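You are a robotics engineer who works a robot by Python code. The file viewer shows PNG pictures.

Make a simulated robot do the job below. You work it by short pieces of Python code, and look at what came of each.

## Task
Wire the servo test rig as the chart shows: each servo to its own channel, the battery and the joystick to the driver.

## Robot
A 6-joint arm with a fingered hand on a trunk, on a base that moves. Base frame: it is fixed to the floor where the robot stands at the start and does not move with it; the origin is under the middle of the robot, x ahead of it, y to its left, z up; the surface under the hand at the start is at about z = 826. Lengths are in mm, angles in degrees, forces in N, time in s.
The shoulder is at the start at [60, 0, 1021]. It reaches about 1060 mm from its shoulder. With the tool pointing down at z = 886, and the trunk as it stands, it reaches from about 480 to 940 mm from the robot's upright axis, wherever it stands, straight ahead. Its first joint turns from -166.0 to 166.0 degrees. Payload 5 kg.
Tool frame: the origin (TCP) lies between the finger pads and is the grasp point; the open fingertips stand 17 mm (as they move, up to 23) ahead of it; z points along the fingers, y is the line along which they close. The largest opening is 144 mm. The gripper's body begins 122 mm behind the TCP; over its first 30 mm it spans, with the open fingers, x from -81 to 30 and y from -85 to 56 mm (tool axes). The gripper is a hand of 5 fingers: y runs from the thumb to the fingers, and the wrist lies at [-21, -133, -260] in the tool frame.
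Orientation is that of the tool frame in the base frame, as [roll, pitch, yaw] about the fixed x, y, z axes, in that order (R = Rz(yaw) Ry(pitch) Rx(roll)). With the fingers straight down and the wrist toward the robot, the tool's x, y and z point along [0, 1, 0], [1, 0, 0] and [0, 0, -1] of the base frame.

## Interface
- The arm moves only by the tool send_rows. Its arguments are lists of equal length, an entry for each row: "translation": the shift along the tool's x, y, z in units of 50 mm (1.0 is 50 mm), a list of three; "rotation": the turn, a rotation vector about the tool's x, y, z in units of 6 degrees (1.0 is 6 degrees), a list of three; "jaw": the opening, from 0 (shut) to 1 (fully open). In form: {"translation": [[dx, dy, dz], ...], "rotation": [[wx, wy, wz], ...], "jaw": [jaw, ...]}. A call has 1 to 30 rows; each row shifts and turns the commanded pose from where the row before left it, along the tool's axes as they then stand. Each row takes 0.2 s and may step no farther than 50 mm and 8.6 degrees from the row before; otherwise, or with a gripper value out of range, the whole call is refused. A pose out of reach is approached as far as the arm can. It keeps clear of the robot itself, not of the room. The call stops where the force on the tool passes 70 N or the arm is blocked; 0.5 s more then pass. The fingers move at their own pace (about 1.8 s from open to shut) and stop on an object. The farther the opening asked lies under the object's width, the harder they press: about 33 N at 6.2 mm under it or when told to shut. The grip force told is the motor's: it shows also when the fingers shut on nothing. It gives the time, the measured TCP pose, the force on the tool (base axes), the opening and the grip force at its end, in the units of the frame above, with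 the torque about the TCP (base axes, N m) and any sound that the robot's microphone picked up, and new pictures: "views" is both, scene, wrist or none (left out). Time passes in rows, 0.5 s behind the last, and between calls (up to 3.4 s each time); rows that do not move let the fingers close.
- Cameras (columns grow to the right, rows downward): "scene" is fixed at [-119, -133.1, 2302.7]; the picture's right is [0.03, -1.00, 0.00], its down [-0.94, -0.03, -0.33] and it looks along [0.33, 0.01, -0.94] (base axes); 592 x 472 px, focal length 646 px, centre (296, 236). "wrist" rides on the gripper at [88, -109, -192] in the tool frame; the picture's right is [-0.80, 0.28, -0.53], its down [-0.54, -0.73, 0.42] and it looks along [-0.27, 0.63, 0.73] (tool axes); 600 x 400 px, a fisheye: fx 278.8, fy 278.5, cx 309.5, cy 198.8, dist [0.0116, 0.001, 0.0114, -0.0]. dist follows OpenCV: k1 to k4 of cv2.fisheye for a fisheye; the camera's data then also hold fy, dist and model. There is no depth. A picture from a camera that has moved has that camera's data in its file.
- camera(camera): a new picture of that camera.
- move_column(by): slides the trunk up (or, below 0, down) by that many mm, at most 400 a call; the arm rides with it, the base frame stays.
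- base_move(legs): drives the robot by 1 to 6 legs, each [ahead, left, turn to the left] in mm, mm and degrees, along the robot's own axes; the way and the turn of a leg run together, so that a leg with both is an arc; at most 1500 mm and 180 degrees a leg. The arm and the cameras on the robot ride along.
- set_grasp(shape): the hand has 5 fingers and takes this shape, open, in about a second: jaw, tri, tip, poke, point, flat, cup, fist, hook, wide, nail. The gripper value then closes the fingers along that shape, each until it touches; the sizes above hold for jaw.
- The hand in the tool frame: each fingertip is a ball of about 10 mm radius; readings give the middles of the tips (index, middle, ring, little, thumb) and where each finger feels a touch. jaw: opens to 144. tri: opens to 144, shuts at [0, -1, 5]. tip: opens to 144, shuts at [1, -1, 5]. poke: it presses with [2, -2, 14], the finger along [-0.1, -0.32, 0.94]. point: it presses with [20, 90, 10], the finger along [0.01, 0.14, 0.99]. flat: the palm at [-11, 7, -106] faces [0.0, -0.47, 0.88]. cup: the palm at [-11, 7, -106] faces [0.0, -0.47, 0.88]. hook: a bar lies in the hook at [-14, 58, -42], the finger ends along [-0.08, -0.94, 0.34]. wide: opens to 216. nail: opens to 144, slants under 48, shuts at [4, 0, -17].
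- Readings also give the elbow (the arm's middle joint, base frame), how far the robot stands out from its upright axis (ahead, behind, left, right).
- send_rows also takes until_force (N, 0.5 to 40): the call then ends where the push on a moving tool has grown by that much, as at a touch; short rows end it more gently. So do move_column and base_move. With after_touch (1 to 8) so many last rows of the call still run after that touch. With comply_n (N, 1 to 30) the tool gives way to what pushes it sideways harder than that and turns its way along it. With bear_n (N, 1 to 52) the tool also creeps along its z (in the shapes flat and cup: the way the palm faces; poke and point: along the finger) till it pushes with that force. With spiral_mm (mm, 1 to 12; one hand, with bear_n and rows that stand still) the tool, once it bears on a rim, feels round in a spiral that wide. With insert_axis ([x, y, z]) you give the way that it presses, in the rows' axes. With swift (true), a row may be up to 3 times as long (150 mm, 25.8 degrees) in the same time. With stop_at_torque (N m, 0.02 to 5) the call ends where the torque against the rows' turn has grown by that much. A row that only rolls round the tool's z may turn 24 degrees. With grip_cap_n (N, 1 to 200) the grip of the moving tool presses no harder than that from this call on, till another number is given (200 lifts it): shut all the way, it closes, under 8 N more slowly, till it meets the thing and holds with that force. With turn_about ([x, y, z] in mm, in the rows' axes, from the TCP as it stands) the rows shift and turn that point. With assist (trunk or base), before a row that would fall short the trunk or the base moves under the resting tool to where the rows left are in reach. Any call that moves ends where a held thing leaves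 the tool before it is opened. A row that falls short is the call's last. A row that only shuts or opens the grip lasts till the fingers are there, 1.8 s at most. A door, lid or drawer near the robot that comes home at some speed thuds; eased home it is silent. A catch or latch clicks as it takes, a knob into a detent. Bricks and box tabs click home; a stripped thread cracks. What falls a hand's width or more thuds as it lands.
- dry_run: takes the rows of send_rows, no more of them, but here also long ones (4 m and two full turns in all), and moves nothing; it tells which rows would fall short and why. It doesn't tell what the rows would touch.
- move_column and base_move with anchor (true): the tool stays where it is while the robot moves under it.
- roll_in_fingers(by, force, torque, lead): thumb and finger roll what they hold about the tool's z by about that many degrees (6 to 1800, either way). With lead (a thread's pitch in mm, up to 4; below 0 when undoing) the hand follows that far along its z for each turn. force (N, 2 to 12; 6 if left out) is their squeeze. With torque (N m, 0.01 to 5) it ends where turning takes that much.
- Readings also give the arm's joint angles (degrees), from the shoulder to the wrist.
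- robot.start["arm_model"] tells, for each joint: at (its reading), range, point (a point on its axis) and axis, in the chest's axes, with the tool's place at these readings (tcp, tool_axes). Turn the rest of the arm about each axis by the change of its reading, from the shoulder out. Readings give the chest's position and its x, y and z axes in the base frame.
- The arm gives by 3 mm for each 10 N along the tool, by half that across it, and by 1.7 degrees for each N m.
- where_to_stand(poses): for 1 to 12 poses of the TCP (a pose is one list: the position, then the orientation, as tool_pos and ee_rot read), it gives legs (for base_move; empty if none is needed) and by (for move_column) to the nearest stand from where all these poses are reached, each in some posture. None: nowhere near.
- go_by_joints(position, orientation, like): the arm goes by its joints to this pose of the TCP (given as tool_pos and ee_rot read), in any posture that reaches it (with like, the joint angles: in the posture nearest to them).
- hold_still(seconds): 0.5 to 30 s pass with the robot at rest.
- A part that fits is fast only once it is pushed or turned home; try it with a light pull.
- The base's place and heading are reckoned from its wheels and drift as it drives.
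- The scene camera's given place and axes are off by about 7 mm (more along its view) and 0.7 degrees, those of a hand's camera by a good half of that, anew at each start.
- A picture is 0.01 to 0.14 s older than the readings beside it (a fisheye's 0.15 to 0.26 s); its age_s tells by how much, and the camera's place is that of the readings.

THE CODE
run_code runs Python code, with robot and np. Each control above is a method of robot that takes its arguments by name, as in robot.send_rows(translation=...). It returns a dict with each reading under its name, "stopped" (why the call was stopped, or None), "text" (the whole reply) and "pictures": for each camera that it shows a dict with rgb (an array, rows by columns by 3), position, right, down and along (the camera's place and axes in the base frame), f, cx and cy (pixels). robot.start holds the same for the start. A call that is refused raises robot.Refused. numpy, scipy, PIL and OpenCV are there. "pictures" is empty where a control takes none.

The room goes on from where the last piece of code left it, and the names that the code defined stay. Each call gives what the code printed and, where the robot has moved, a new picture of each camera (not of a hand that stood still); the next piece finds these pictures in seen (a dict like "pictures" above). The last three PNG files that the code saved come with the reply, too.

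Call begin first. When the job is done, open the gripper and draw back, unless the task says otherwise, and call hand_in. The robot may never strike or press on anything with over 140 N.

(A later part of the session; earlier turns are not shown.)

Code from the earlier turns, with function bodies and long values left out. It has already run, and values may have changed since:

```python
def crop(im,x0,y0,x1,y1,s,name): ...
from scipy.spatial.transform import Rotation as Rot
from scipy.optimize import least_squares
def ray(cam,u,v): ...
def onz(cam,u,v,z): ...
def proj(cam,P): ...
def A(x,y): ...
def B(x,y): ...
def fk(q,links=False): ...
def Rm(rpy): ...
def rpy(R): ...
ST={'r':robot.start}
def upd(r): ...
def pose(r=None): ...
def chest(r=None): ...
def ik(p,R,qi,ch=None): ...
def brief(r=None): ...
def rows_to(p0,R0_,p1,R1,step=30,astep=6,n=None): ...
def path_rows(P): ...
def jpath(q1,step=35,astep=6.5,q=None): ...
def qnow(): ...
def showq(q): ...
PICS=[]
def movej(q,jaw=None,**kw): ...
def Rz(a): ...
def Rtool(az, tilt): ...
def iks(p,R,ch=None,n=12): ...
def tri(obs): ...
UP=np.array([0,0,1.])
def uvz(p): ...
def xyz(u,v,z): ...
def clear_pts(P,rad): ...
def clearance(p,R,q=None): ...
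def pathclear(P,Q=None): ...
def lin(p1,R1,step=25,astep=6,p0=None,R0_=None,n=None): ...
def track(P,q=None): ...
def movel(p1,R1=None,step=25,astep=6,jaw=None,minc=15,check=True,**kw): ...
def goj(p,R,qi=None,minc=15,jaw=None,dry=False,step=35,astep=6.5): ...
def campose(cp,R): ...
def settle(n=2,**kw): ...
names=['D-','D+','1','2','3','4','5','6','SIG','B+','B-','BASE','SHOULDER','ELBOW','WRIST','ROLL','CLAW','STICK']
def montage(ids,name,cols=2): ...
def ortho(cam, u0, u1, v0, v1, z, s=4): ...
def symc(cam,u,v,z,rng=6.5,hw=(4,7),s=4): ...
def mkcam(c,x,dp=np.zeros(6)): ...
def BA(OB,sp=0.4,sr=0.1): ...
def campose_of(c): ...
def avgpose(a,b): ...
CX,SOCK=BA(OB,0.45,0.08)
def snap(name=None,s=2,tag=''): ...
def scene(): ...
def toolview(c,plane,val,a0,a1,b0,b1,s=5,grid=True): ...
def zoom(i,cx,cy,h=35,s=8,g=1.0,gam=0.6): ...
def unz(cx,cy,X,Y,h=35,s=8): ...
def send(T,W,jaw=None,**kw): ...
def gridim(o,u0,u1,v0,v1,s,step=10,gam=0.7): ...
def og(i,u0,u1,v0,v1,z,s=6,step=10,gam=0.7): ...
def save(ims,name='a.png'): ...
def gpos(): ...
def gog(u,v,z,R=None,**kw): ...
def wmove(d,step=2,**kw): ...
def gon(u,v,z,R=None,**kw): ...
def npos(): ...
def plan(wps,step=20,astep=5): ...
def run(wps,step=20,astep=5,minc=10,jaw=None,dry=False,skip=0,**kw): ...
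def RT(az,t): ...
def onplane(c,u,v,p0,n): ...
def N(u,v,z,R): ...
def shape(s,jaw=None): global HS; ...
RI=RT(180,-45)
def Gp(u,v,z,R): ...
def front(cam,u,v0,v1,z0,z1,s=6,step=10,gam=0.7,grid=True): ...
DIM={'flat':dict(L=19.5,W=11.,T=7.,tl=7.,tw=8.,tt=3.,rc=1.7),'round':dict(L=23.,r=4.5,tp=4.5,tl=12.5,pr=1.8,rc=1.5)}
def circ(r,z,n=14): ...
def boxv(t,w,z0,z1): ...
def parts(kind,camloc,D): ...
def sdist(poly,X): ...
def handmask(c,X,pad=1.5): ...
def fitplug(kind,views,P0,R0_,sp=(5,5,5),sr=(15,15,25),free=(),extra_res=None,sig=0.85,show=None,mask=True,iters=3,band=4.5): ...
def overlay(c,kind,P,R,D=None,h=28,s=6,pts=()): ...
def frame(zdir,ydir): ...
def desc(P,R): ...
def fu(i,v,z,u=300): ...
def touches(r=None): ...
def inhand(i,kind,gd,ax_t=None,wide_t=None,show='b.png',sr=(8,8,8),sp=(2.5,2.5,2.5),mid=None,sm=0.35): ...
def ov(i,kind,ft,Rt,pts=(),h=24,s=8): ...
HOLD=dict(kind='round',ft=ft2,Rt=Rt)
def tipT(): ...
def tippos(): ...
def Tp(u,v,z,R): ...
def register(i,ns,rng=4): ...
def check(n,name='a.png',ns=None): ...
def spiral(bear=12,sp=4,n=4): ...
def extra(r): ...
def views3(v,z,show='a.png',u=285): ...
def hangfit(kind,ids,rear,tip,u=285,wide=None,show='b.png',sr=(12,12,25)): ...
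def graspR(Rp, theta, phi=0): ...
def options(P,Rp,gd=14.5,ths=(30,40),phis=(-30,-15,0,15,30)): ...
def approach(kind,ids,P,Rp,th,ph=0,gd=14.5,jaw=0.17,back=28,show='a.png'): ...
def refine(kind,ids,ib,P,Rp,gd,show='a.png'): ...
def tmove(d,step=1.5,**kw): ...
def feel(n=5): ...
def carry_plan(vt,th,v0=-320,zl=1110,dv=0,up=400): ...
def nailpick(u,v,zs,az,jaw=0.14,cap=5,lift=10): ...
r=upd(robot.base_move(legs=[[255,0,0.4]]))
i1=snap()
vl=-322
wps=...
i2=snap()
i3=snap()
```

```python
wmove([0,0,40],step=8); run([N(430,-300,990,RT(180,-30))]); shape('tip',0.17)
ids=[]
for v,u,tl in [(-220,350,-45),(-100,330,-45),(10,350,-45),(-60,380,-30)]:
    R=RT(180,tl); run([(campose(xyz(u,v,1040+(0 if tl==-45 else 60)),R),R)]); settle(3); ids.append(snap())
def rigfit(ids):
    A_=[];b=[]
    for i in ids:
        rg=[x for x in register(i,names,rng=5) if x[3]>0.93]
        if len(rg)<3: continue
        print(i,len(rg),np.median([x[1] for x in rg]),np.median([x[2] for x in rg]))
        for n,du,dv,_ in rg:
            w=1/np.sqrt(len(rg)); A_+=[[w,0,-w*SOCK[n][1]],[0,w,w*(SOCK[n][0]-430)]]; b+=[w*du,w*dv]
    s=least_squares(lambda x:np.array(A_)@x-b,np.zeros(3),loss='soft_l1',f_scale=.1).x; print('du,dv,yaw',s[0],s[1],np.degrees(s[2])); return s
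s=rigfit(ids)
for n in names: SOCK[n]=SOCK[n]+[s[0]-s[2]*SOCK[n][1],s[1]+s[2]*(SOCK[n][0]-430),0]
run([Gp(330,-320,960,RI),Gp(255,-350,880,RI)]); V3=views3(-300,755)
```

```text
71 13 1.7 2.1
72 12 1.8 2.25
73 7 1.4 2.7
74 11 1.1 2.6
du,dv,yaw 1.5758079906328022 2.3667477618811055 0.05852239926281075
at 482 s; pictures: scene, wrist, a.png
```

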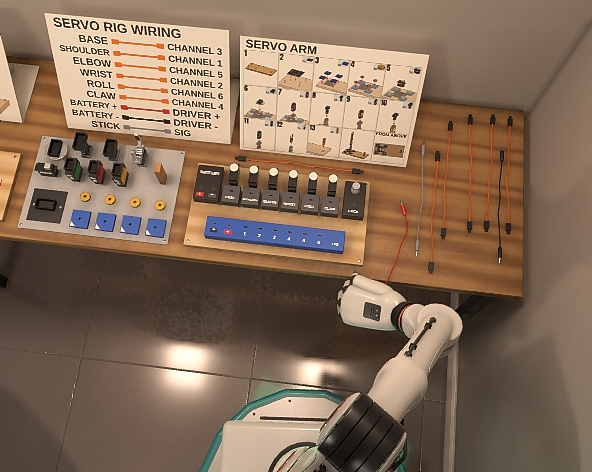

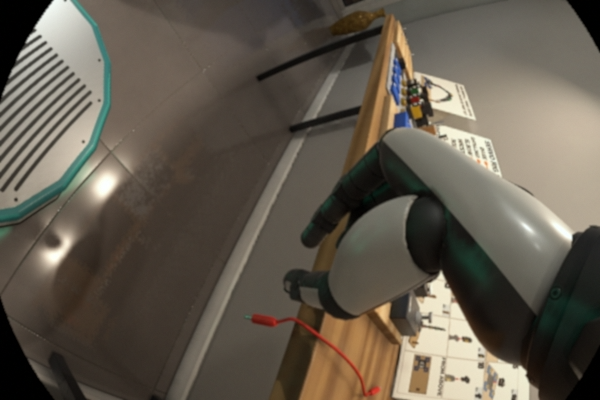

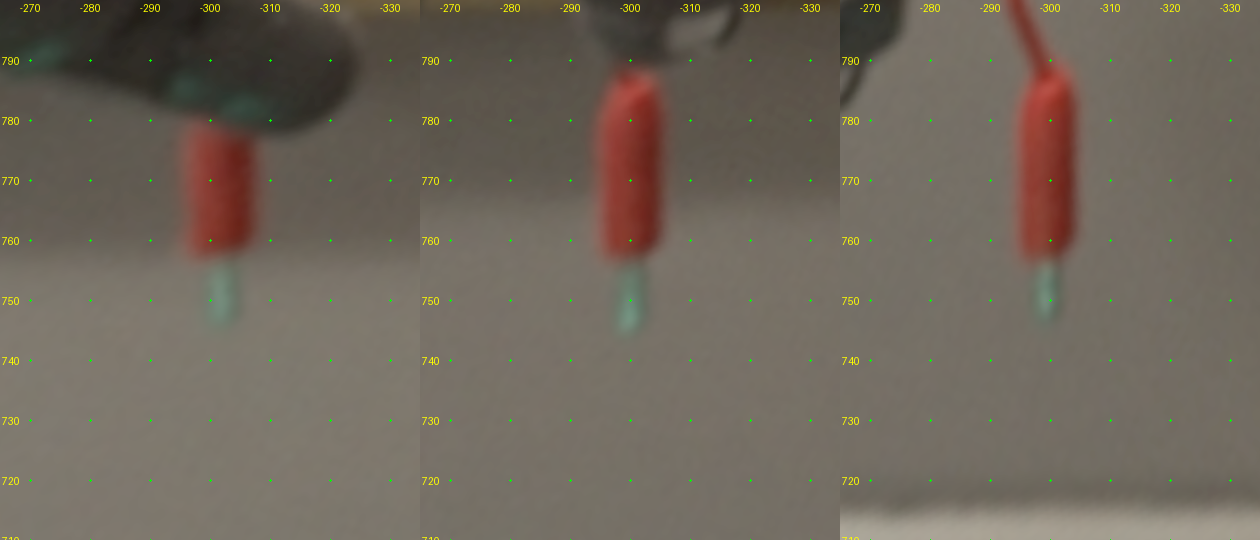

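```python
PH,RH=hangfit('round',V3,[None,(-300,787.5),(-299.5,787)],[(-301.5,745),(-299.7,744.5),(-299,746)])
options(PH,RH,phis=(0,),ths=(30,35,40))
PH,RH,ft,Rt,off=approach('round',V3,PH,RH,35,0)
```

```text
rear [ 284.69 -299.85  787.47] [0.3, 0.3] tip [ 289.3  -297.95  742.02] [0.5, 0.2, 0.3] len 45.723212391840285
front [ 290.55 -298.35  756.08] axis [ 0.05  0.01 -1.  ] wide [0.05 1.   0.01] err 8.3
30 0 z [ 0.54 -0.02 -0.84] q [ 45.  21. 128. -98. -65.  10.] e 0 0 (12, 10) (149, 18)
35 0 z [ 0.61 -0.03 -0.79] q [ 46.  21. 131. -92. -66.   1.] e 0 0 (14, 1) (150, 18)
40 0 z [ 0.68 -0.03 -0.74] q [ 48.  22. 133. -87. -67.  -8.] e 0 0 (14, 1) (151, 18)
front [ 291.99 -298.21  754.83] axis [ 0.02 -0.01 -1.  ] wide [ 0.07  1.   -0.01] err 8.4
grip point off [-1.74 -0.   -0.06] axis [ 0.59 -0.    0.81] wide [-0.01  1.    0.01] err 8.4
at 487 s; pictures: scene, wrist, b.png, a.png
```

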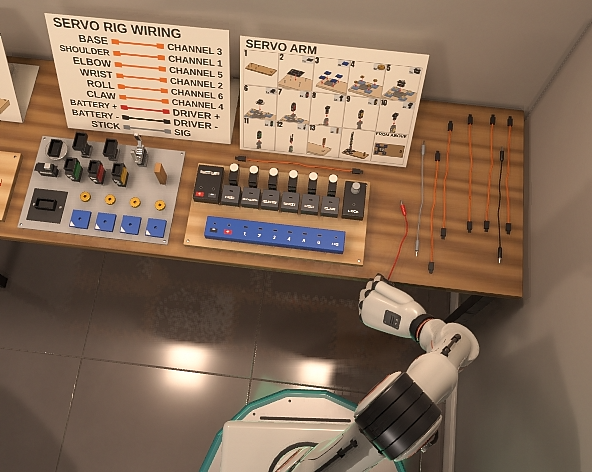

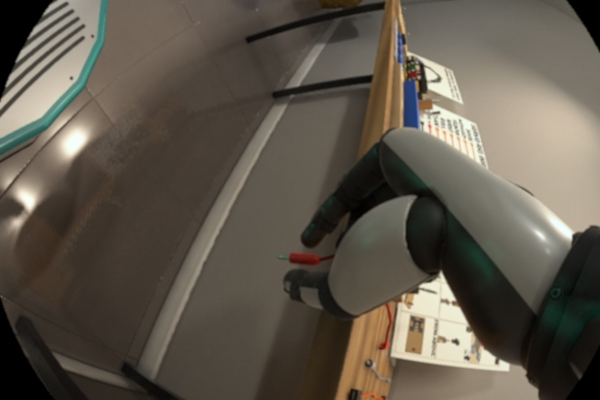

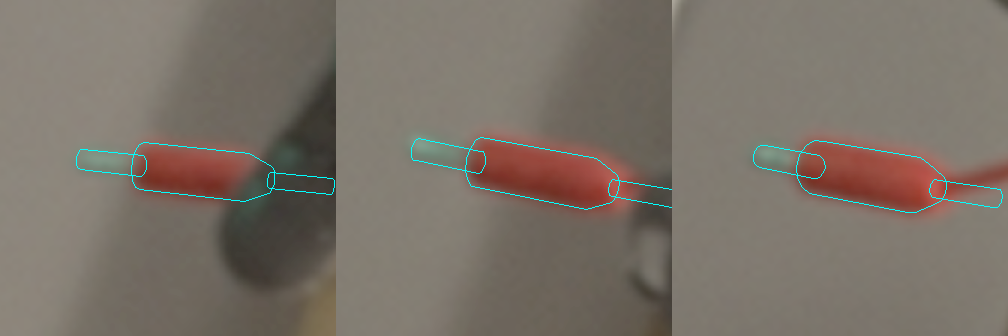

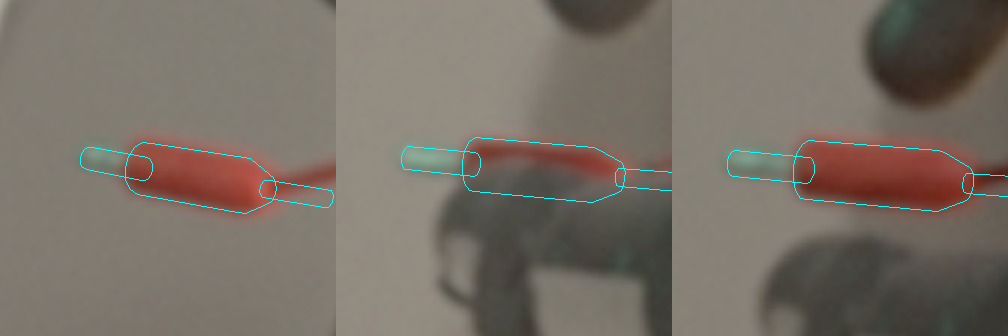

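```python
tmove(off*0.4); settle(2); ib=snap()
r=settle(3,jaw=0.0,grip_cap_n=6); tc=feel(4); ids=[ib,snap()]
for k in range(2):
    upd(robot.hold_still(seconds=18)); tc=feel(4); ids.append(snap())
save([zoom(i,295,258,22,7) for i in ids])
```

```text
touch [ 0.    4.95  5.95  0.92 -4.78  5.38] tips [  2.3  12.5   5.6  -0.6 -13.6   4.1] rel [-2.3  -7.55  0.35  1.52  8.82  1.28] w 4.7 g 5.7
touch [ 0.97  4.03  5.    2.22 -5.08  4.  ] tips [  2.8  12.1   5.7   0.6 -14.9   4.2] rel [-1.82 -8.07 -0.7   1.62  9.82 -0.2 ] w 7.1 g 6.1
touch [ 0.7   4.93  6.1   1.3  -5.17  3.9 ] tips [  1.3  12.9   5.9   0.  -13.4   3.7] rel [-0.6  -7.97  0.2   1.3   8.23  0.2 ] w 5.7 g 5.6
at 534 s; pictures: scene, wrist, a.png
```

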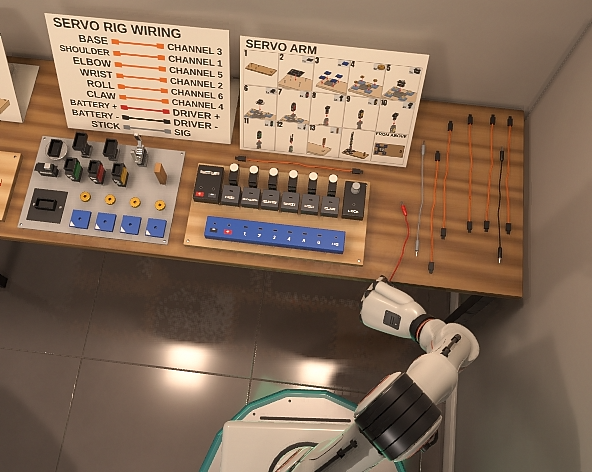

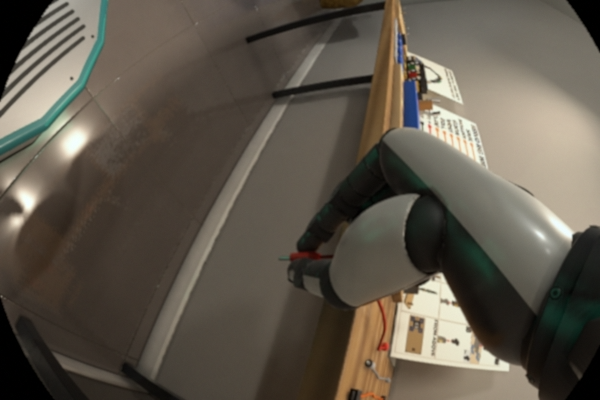

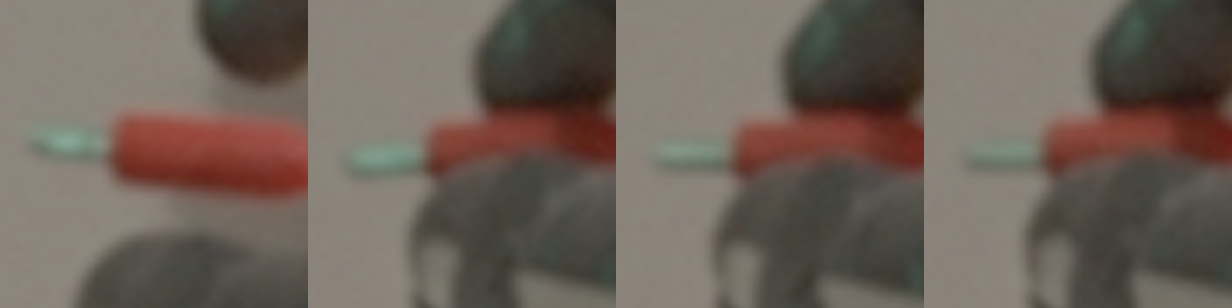

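```python
YP=np.array([0.075,0.995,0.07]); YP/=np.linalg.norm(YP)
def plugT(theta,side=None):
    a=np.array([np.sin(np.radians(theta)),0,np.cos(np.radians(theta))]); a=a-YP*(a@YP); return frame(a,YP)
def graspR(Rp,theta,phi=0): return Rp@Rot.from_euler('z',phi,degrees=True).as_matrix()@plugT(theta).T
def handmask(c,X,pad=1.0):
    p,R=c['pose']; t=c['tips']; m=np.zeros(len(X),bool)
    caps=[(t[0],t[0]+[3,17,-24],8.8),(t[0]+[3,17,-24],np.array([6,45,-55]),11),(t[4],t[4]+[0,-19,-30],10.5),(t[4]+[0,-19,-30],np.array([5,-47,-72]),13.5),(np.array([5,-45,-78.]),np.array([3,-45,-100.]),24)]
    for a,b,r_ in caps:
        for s in np.linspace(0,1,10):
            P=p+R@(a+(b-a)*s); m|=np.linalg.norm(X-proj(c,P),axis=1)<c['f']*r_/np.linalg.norm(P-c['position'])+pad
    return m
def inhand(i,kind,theta,gd,mid,show='b.png',Rt0=None,sth=1.0):
    c=PICS[i]; p,R=c['pose']; Rt0=plugT(theta) if Rt0 is None else Rt0; mid=np.asarray(mid,float)
    def er(P,Rp):
        a=R.T@Rp[:,2]; f=R.T@(P-p); g=f+a*((mid-f)@a); d=g-mid
        return np.array([d[1]/0.5,(d@np.cross([0,1,0],a))/0.5,(np.degrees(np.arctan2(a[0],a[2]))-theta)/sth])*3
    P,Rp,D,e=fitplug(kind,[i],p+R@(mid+Rt0[:,2]*gd),R@Rt0,sp=(2,2,2),sr=(4,4,2),extra_res=er,iters=2,band=3.5)
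    Rt=R.T@Rp; ft=R.T@(P-p); a=Rt[:,2]
    print('in hand: front',ft,'theta %.1f side %.1f'%(np.degrees(np.arctan2(a[0],a[2])),np.degrees(np.arcsin(a[1]))),'gd %.1f'%((ft-mid)@a),'wide',Rt[:,1],'err %.1f'%e)
    HOLD.update(kind=kind,ft=ft,Rt=Rt)
    if show:
        o=ov(i,kind,ft,Rt,h=22,s=8); ctr=np.round(proj(c,P+Rp@[0,0,-6])).astype(int); z=zoom(i,ctr[0],ctr[1],22,8).copy()
        gx,gy=np.meshgrid(np.arange(44)+ctr[0]-22,np.arange(44)+ctr[1]-22); m=handmask(c,np.c_[gx.ravel(),gy.ravel()]).reshape(44,44); z[4::8,4::8][m]=(0,255,0)
        save([o,z],show)
inhand(ids[-1],'round',36,13.5,[1.0,-0.2,5.0])
```

```text
in hand: front [ 7.97 -1.93 14.39] theta 35.8 side -10.1 gd 11.8 wide [0.17 0.98 0.09] err 8.6
at 534 s; pictures: b.png
```

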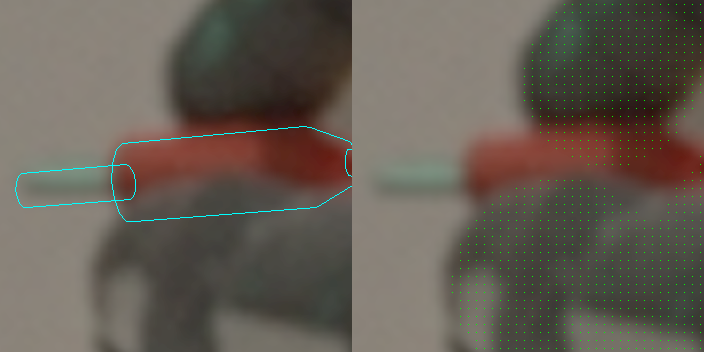

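```python
def handmask(c,X,pad=1.0):
    p,R=c['pose']; t=c['tips']; m=np.zeros(len(X),bool)
    caps=[(t[0],t[0]+[3,17,-24],8.5),(t[0]+[3,17,-24],np.array([6,45,-55]),11),(t[4]+[.8,0,0],t[4]+[.8,-19,-30],12.2),(t[4]+[0,-19,-30],np.array([5,-47,-72]),14.5),(np.array([5,-45,-78.]),np.array([3,-45,-100.]),24)]
    for a,b,r_ in caps:
        for s in np.linspace(0,1,10):
            P=p+R@(a+(b-a)*s); m|=np.linalg.norm(X-proj(c,P),axis=1)<c['f']*r_/np.linalg.norm(P-c['position'])+pad
    return m
for i in ids[1:]: inhand(i,'round',36,13.5,[1.0,-0.2,5.0]); print(tipT())
```

```text
in hand: front [ 7.98 -2.58 14.39] theta 35.8 side -13.1 gd 11.9 wide [0.21 0.97 0.13] err 8.9
[15.39 -5.52 24.66]
in hand: front [ 8.02 -2.26 14.68] theta 35.8 side -10.4 gd 12.1 wide [0.19 0.98 0.09] err 8.0
[15.5  -4.61 25.05]
in hand: front [ 7.94 -2.   14.29] theta 35.9 side -10.3 gd 11.7 wide [0.15 0.98 0.11] err 8.4
[15.44 -4.33 24.65]
at 534 s; pictures: b.png
```

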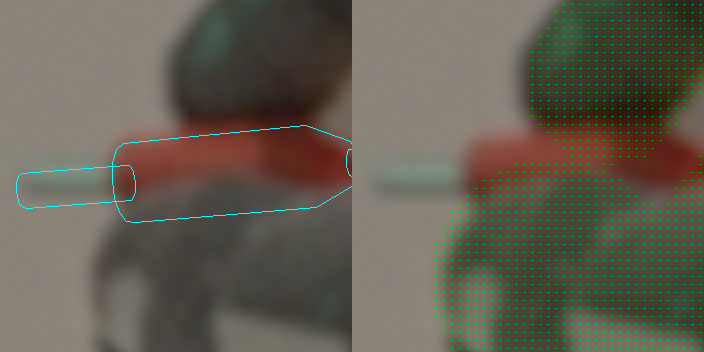

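```python
def setin(i,kind,theta,mid,tip_px,Rt0=None,show='b.png'):
    c=PICS[i]; p,R=c['pose']; mid=np.asarray(mid,float); tl=DIM[kind]['tl']; Rt0=plugT(theta) if Rt0 is None else Rt0
    def mk(x):
        Rt=Rt0@Rot.from_euler('x',x[0],degrees=True).as_matrix(); return mid+Rt[:,2]*x[1],Rt
    def f(x):
        ft,Rt=mk(x); return proj(c,p+R@(ft+Rt[:,2]*tl))-tip_px
    x=least_squares(f,[0,13.]).x; ft,Rt=mk(x); HOLD.update(kind=kind,ft=ft,Rt=Rt,theta=theta,mid=mid)
    print('side %.1f gd %.1f'%(np.degrees(np.arcsin(Rt[1,2])),x[1]),'tip',tipT())
    if show: save([ov(i,kind,ft,Rt,h=22,s=8)],show)
c=PICS[ids[-1]]; p,R=c['pose']; ctr=np.round(proj(c,p+R@(HOLD['ft']+HOLD['Rt']@[0,0,-6]))).astype(int)
setin(ids[-1],'round',36,[1.0,-0.2,5.0],np.array(unz(ctr[0],ctr[1],25,181,22,8)))
def Rins(yaw=0):
    # hand pose that stands the held plug upright, wide way along the row
    return Rz(yaw)@frame(-UP,ROWV)@HOLD['Rt'].T
ROWV=xyz(*(SOCK['D-']-SOCK['SIG'])); ROWV[2]=0; ROWV/=np.linalg.norm(ROWV)
print(uvz(ROWV),uvz(Rins().T))
def held():
    t=touches(); ok=bool(t and t[0] and t[4] and abs(t[0][2]-4.5)<4 and abs(t[4][2]-4)<4 and abs(t[0][0]-t[4][0])<4); 
    if not ok: print('GRIP CHANGED',t,ST['r']['fingertips'])
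    return ok
def seq(segs):
    for wps,kw in segs:
        r=run(wps,**kw)
        if r['stopped'] or not held(): print('halted at',gpos()); return False
    return True
vt=SOCK['D+'][1]; v0=-300; R25=RT(180,-25)
ok=seq([([Gp(272,v0,795,RT(180,-35)),Gp(270,v0,860,RT(180,-35)),Gp(330,v0-10,950,RT(180,-30)),Gp(400,v0-15,1030,R25),Gp(410,v0-15,1125,R25)],dict(step=20,astep=4,minc=3))])
print(ok); snap('a.png')
```

```text
side -6.1 gd 12.1 tip [15.61 -2.88 25.2 ]
[-0.01  1.    0.  ] [[-0.81  0.07 -0.58]
 [ 0.01  0.99  0.11]
 [ 0.59  0.08 -0.81]]
True
at 539 s; pictures: scene, wrist, b.png, a.png
```

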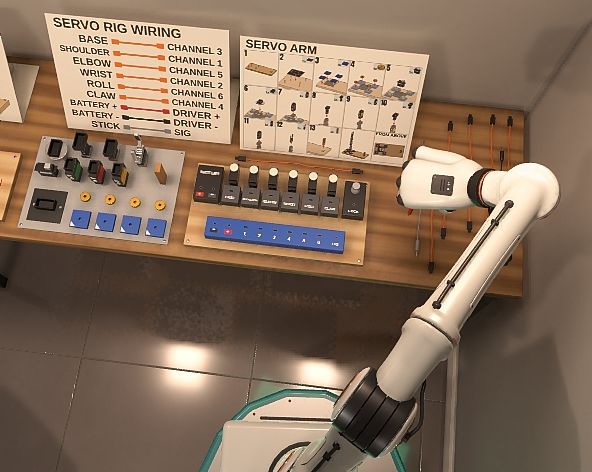

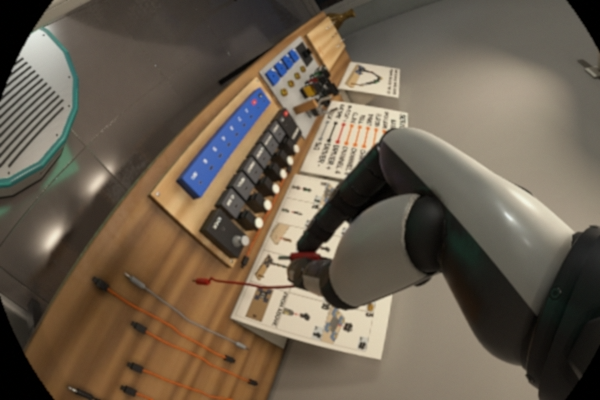

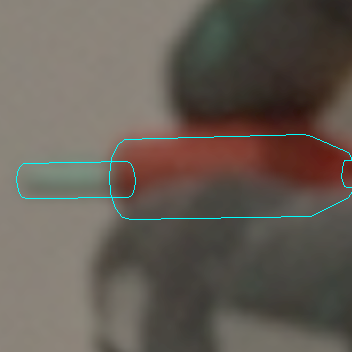

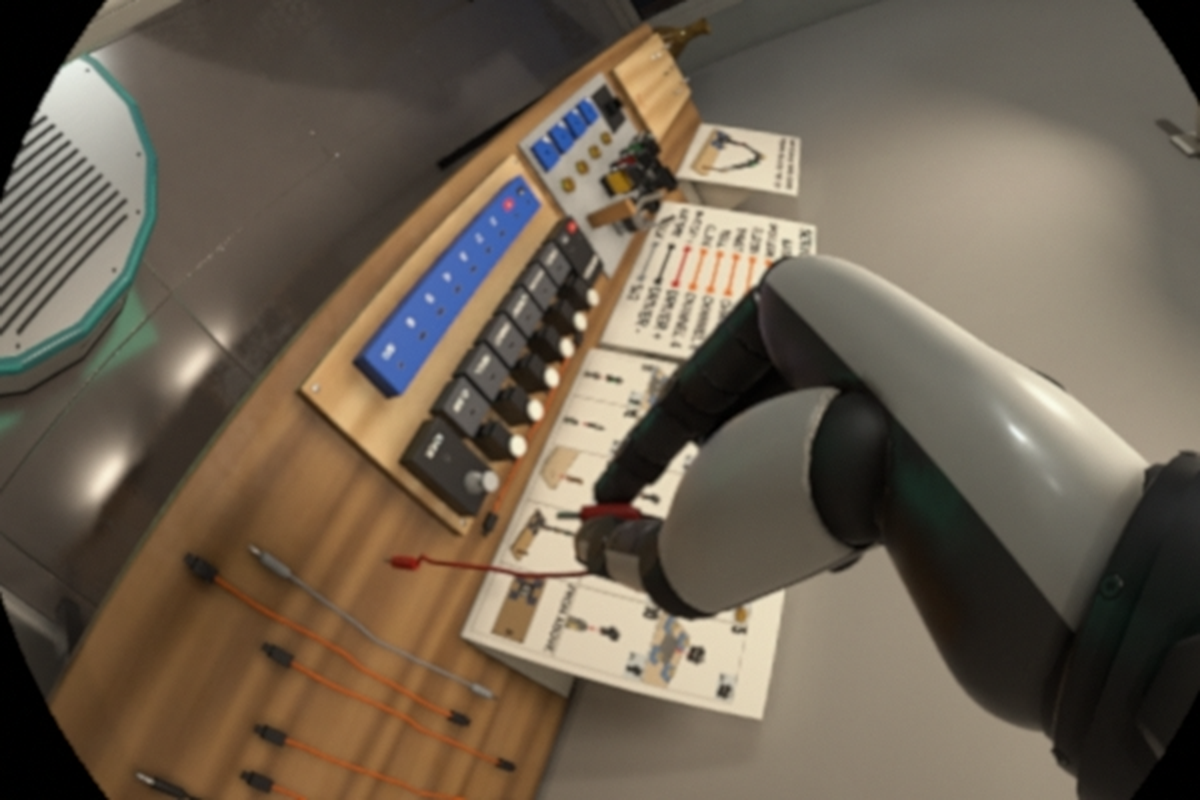

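```python
s_=SOCK['D+']; Ri=Rins()
ok=seq([([Gp(370,-250,1140,R25),Gp(350,vt-10,1140,RT(180,-20))],dict(step=25,astep=4))])
if ok: ok=seq([([Gp(250,vt-10,1110,RT(180,-15)),Gp(245,vt-10,930,RT(180,-15)),Tp(s_[0],s_[1],s_[2]+25,Ri)],dict(step=25,astep=5))])
if ok: run([Tp(s_[0],s_[1],s_[2]+5,Ri)],step=5,minc=0); settle(3); i3=check('D+'); print(touches())
```

```text
tip-socket [-0.27 -0.89  5.19] [('D-', -0.4, -0.3, 0.94), ('1', -0.3, -0.4, 0.81), ('2', -0.4, -0.5, 0.94), ('3', -0.5, -0.3, 0.93)]
[[0.3, 5.3, 4.9], None, None, None, [0.6, -5.4, 4.0]]
at 552 s; pictures: scene, wrist, a.png
```

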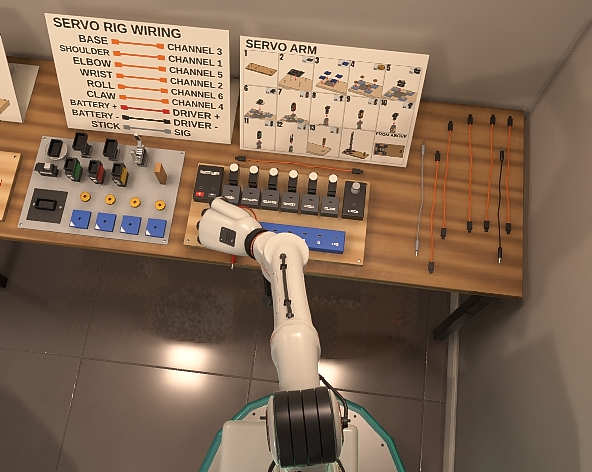

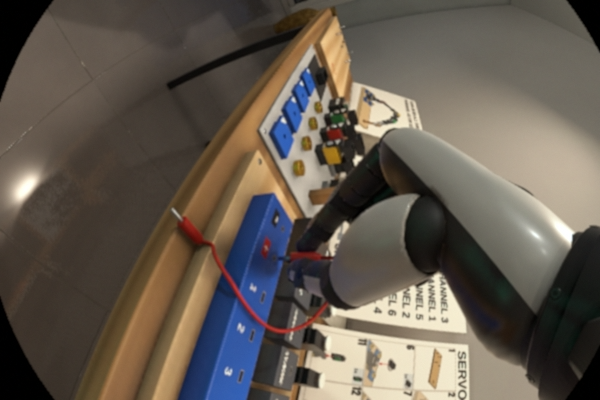

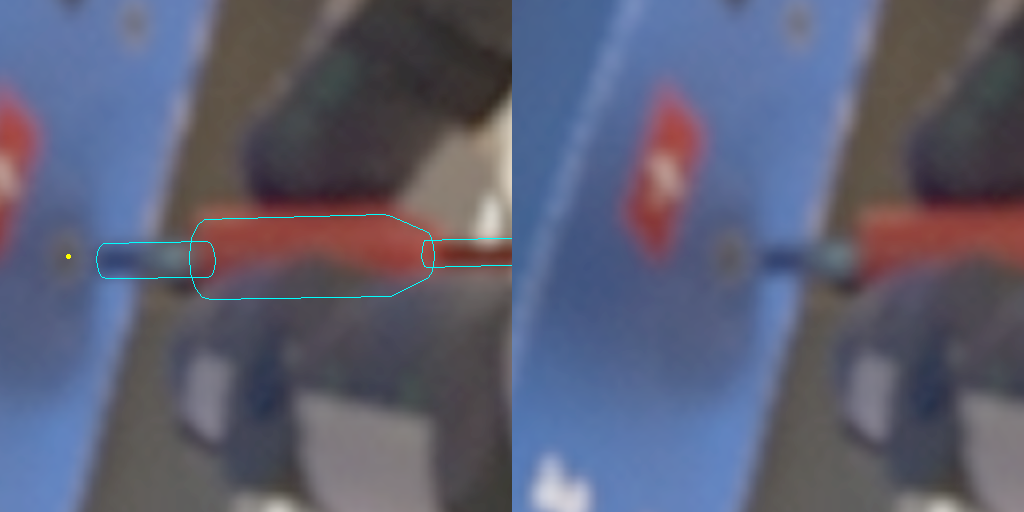

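```python
def mf(n=4): r=settle(n); return uvz(np.array(r['mean force']))
wmove([0,0.3,-4],step=1); settle(2); i4=check('D+')
r=wmove([0,0,-8],step=0.5,until_force=2); print(tippos()-SOCK['D+'],mf()); i5=check('D+','b.png'); print(touches())
```

```text
tip-socket [-0.61 -0.37  0.56] [('D-', -1.4, -1.1, 0.85), ('1', -1.2, -0.5, 0.91), ('2', -1.2, -0.5, 0.91), ('3', -1.3, -0.2, 0.96)]
  >> stopped in row 12: force
[ 0.37 -2.64 -2.66] [0.27 0.43 0.05]
tip-socket [-0.07 -1.27 -3.06] [('D-', 0.2, 0.3, 0.83), ('1', -0.1, -0.1, 0.87), ('2', -0.0, -0.3, 0.93), ('3', -0.2, -0.4, 0.94)]
[[1.0, 4.7, 5.8], None, None, None, [1.0, -4.0, 6.0]]
at 558 s; pictures: scene, wrist, a.png, b.png
```

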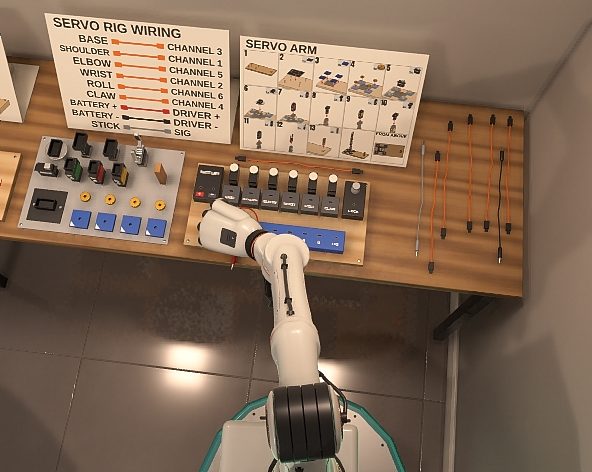

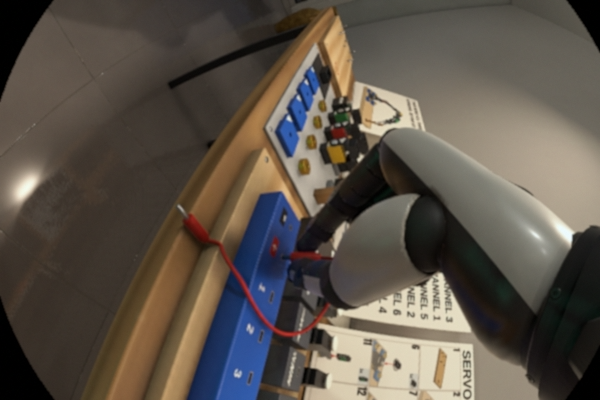

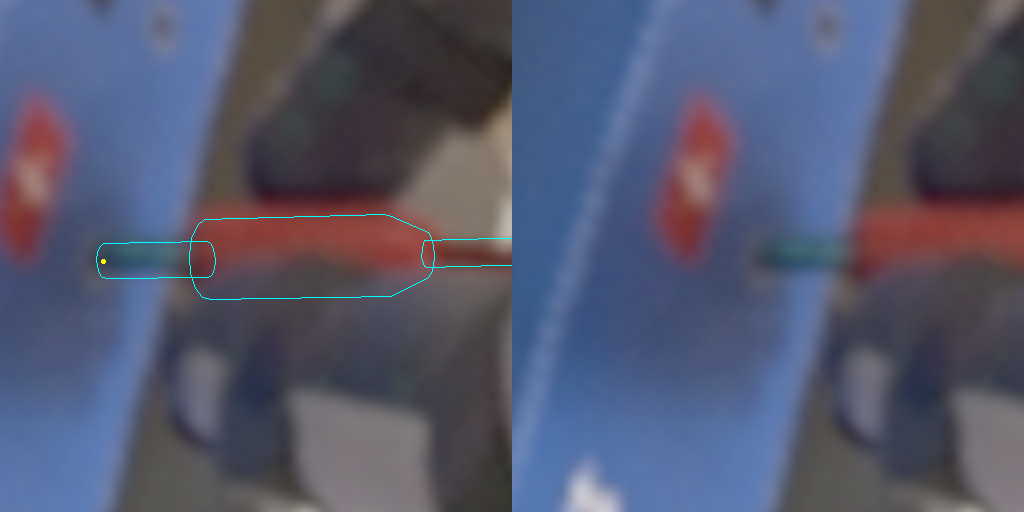

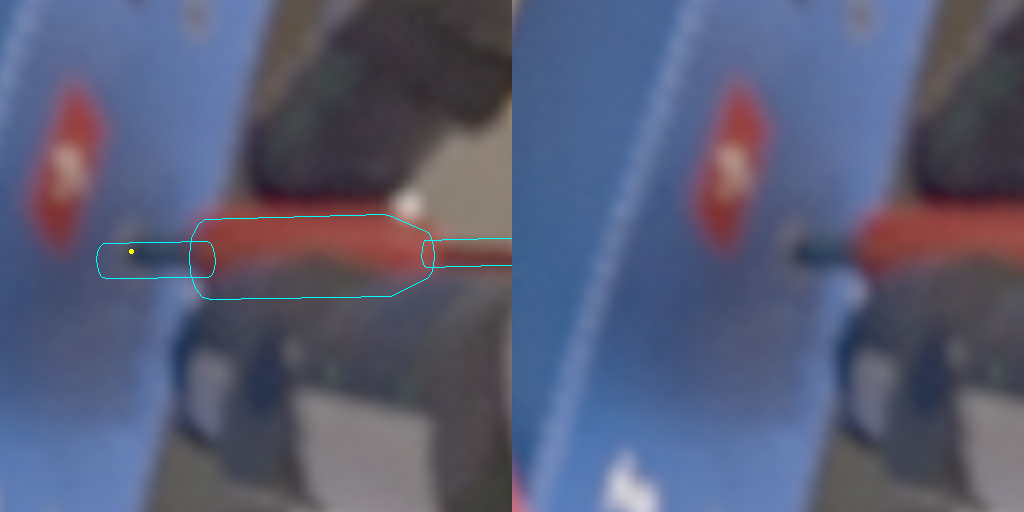

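```python
wmove([0,0.7,0]); settle(2,grip_cap_n=12)
r=wmove([0,0,-12],step=0.5,until_force=5); print(tippos()-SOCK['D+'],mf()); i5=check('D+'); print(touches(),ST['r']['fingertips'])
```

```text
>> stopped in row 16: force
[-1.76  0.33 -7.46] [-0.37 -0.48  1.69]
tip-socket [-1.29 -0.15 -7.5 ] [('D-', -0.8, 0.6, 0.75), ('1', -1.1, 0.8, 0.9), ('2', -1.0, 0.6, 0.8), ('3', -1.1, 0.5, 0.88)]
[[1.1, 5.4, 6.2], None, None, None, [0.8, -4.5, 4.8]] [[0.3, 11.6, 6.1], [-11.4, -3.0, -84.7], [-36.6, -5.9, -93.2], [-51.7, -6.5, -99.4], [0.4, -13.4, 3.8]]
at 564 s; pictures: scene, wrist, a.png
```

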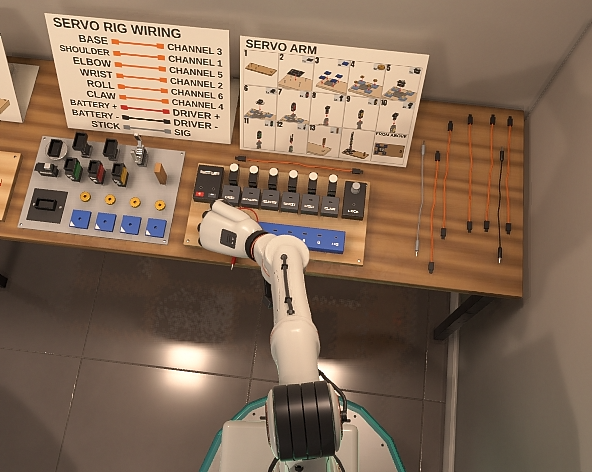

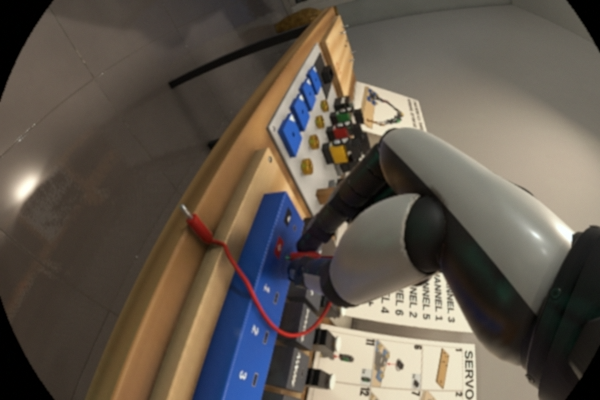

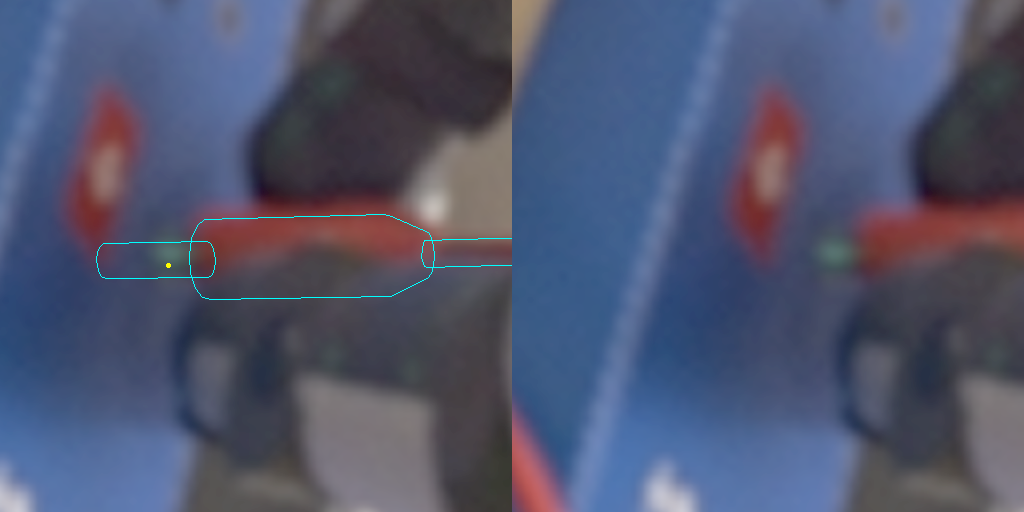

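```python
settle(2,grip_cap_n=22)
r=wmove([0,0,-8],step=0.5,until_force=10); print(tippos()-SOCK['D+'],r['contact_force'],mf()); i5=check('D+'); print(touches(),ST['r']['fingertips'])
```

```text
>> stopped in row 16: force
[ -1.19  -1.62 -10.35] [0.1, 2.0, 2.6] [-0.3   2.61  2.38]
tip-socket [ -0.32  -1.1  -10.69] [('D-', -0.8, 0.4, 0.65), ('2', -0.4, 0.3, 0.96), ('3', -0.6, 0.2, 0.93)]
[[1.3, 4.9, 6.2], None, None, None, [1.0, -4.9, 4.9]] [[2.0, 11.9, 5.5], [-12.0, -2.5, -82.7], [-36.6, -5.9, -93.2], [-51.7, -6.5, -99.4], [1.6, -11.9, 4.4]]
at 570 s; pictures: scene, wrist, a.png
```

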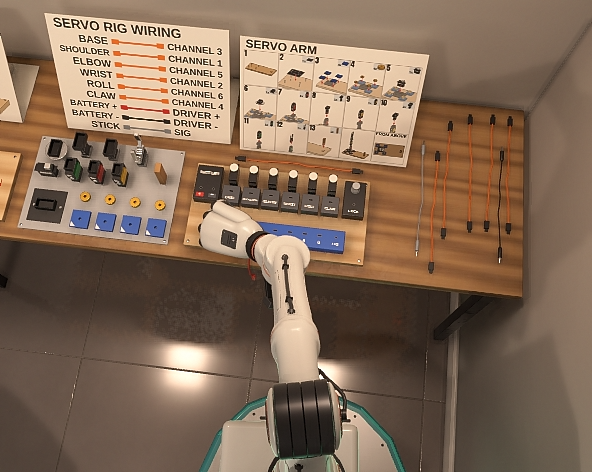

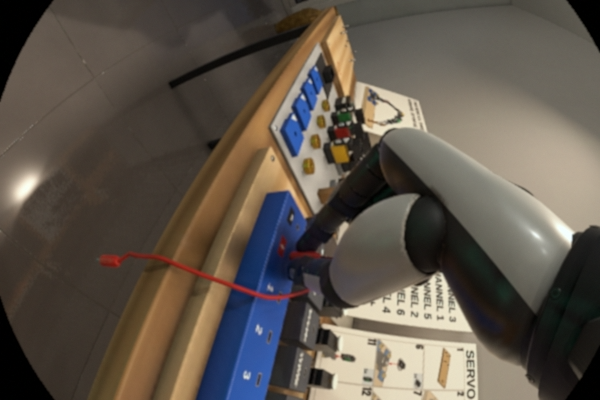

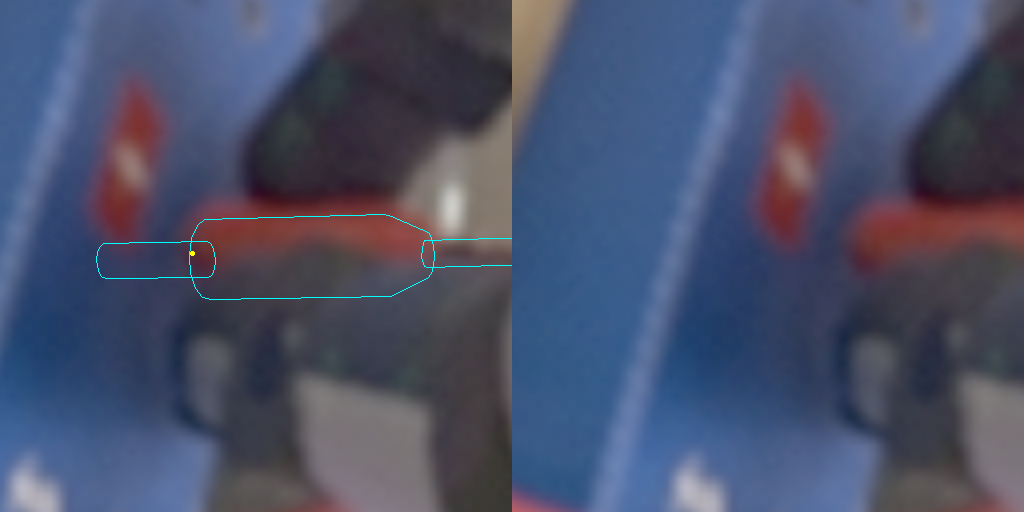

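```python
wmove([0,0.7,0])
r=wmove([0,0,-4],step=0.5,until_force=8); print(tippos()-SOCK['D+'],r['contact_force'],mf(),touches()); i5=snap()
out=[]
for k in range(4):
    wmove([0,0,0.8]); f=mf(3); print(tippos()-SOCK['D+'],f)
    if f[2]<-2.5: break
i6=snap(); save([zoom(i,292,255,24,8) for i in (i5,i6)])
```

```text
[ -1.34  -1.48 -10.84] [-0.1, 0.7, 8.1] [0.15 0.87 8.5 ] [[0.9, 5.3, 6.0], None, None, None, [1.4, -5.8, 5.6]]
[ -1.34  -1.48 -10.84] [0.3  0.91 8.09]
[ -1.19  -1.58 -10.65] [-1.49  0.92  6.98]
[ -1.23  -1.55 -10.65] [-0.2   1.66  6.29]
[ -1.33  -1.6  -10.55] [0.4  1.61 4.39]
at 578 s; pictures: scene, wrist, a.png
```

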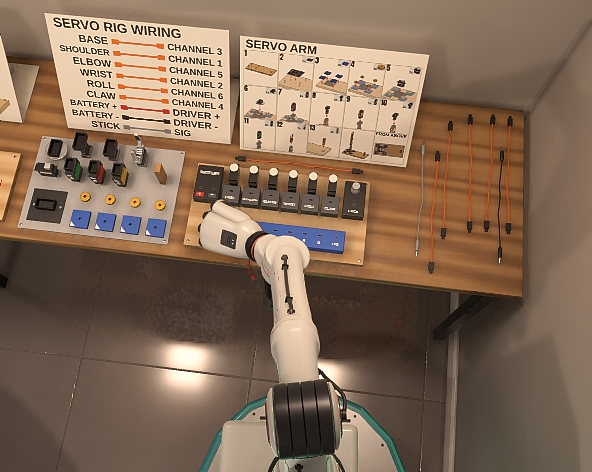

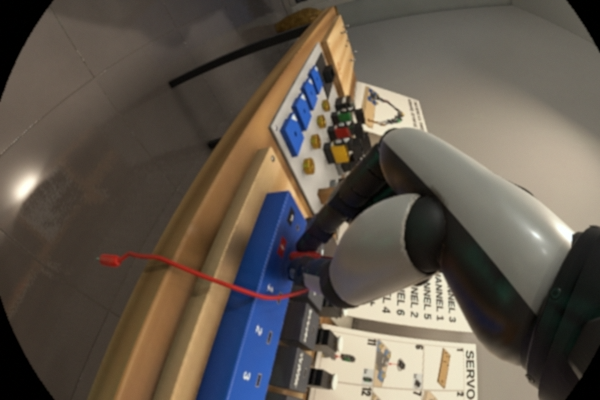

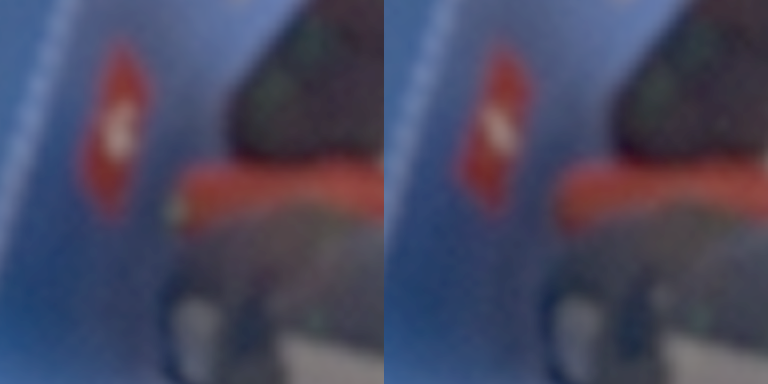

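```python
for k in range(8):
    wmove([0,0,0.9]); f=mf(3); print(tippos()-SOCK['D+'],f)
    if f[2]<-2.5: break
i7=snap(); save([zoom(i,292,255,24,8) for i in (i6,i7)]); print(touches())
```

```text
[ -1.12  -1.78 -10.25] [1.38 1.8  3.16]
[ -1.26  -1.41 -10.06] [1.53 0.4  0.87]
[ -1.27  -1.31 -10.06] [ 1.21 -0.37  1.1 ]
[-0.31 -0.87 -9.36] [ 0.15 -0.21 -0.93]
[-0.24 -1.16 -9.06] [ 0.24  0.26 -2.4 ]
[ 0.12 -1.73 -9.76] [ 0.23  0.32 -5.69]
[[2.2, 5.2, 4.2], None, None, None, [2.4, -4.8, 4.5]]
at 585 s; pictures: scene, wrist, a.png
```

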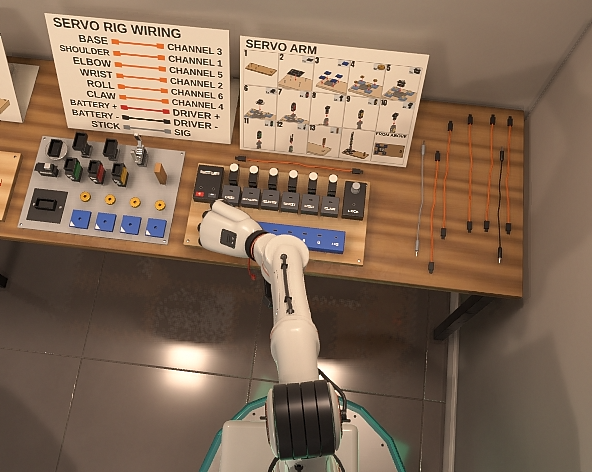

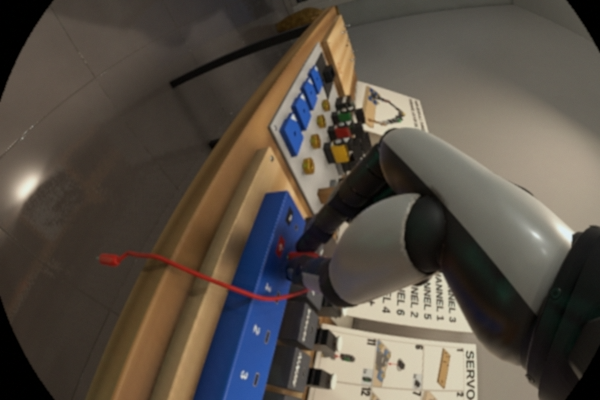

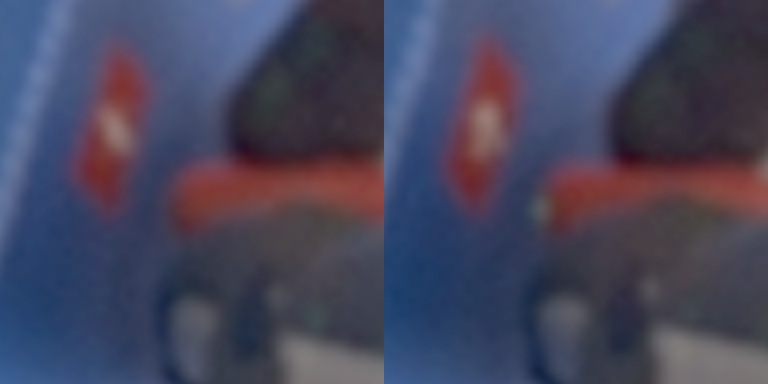

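```python
r=wmove([0,0,-13],step=1,until_force=18); print(tippos()-SOCK['D+'],mf(3),touches())
def unload():
    for k in range(6):
        f=mf(3)
        if abs(f[2])<1.5: break
        wmove([0,0,float(np.clip(f[2]/1.6,-4,5))])
def release(jaw=0.115):
    unload(); settle(4,jaw=jaw)
    p,R=pose(); movel(p+xyz(-14,0,10),R,step=4,check=False); p,R=pose(); movel(p+xyz(-25,0,25),R,step=10,check=False)
release(); 
R=RT(180,-60); run([(campose(xyz(255,60,925),R),R)]); settle(3); i1=snap()
save([front(i1,SOCK['D+'][0],40,130,840,920,8)])
```

```text
[ -1.61  -0.33 -12.64] [-3.79 -0.82 14.83] [[0.3, 5.0, 6.4], None, None, None, [0.0, -6.9, 7.4]]
at 601 s; pictures: scene, wrist, a.png
```

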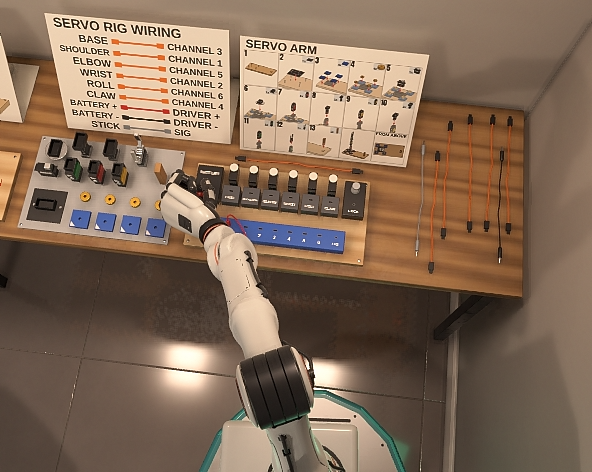

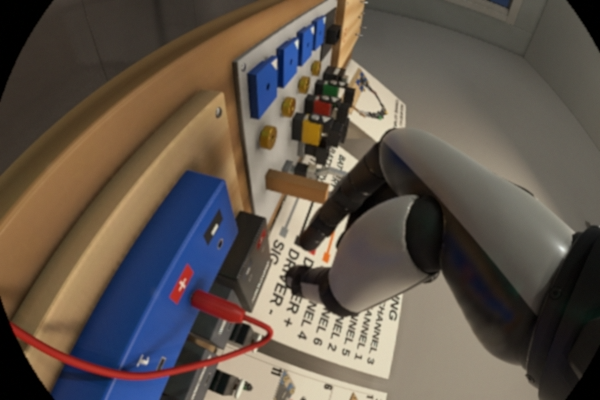

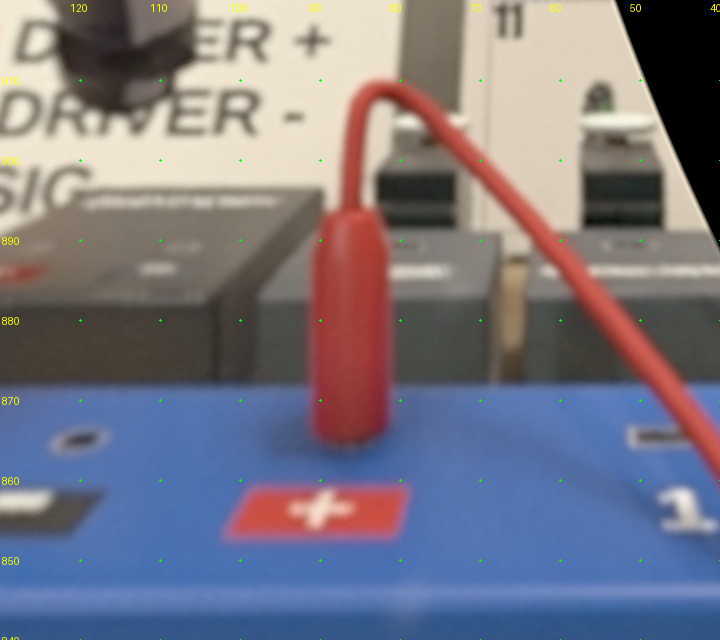

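```python
run([Gp(400,120,980,RT(180,-45)),Gp(360,130,960,RT(180,-25))]); settle(3); i1=snap()
run([Gp(360,-10,960,RT(180,-35))]); settle(3); i2=snap()
save([og(i,270,430,0,140,845,4,step=20) for i in (i1,i2)])
```

```text
at 607 s; pictures: scene, wrist, a.png
```

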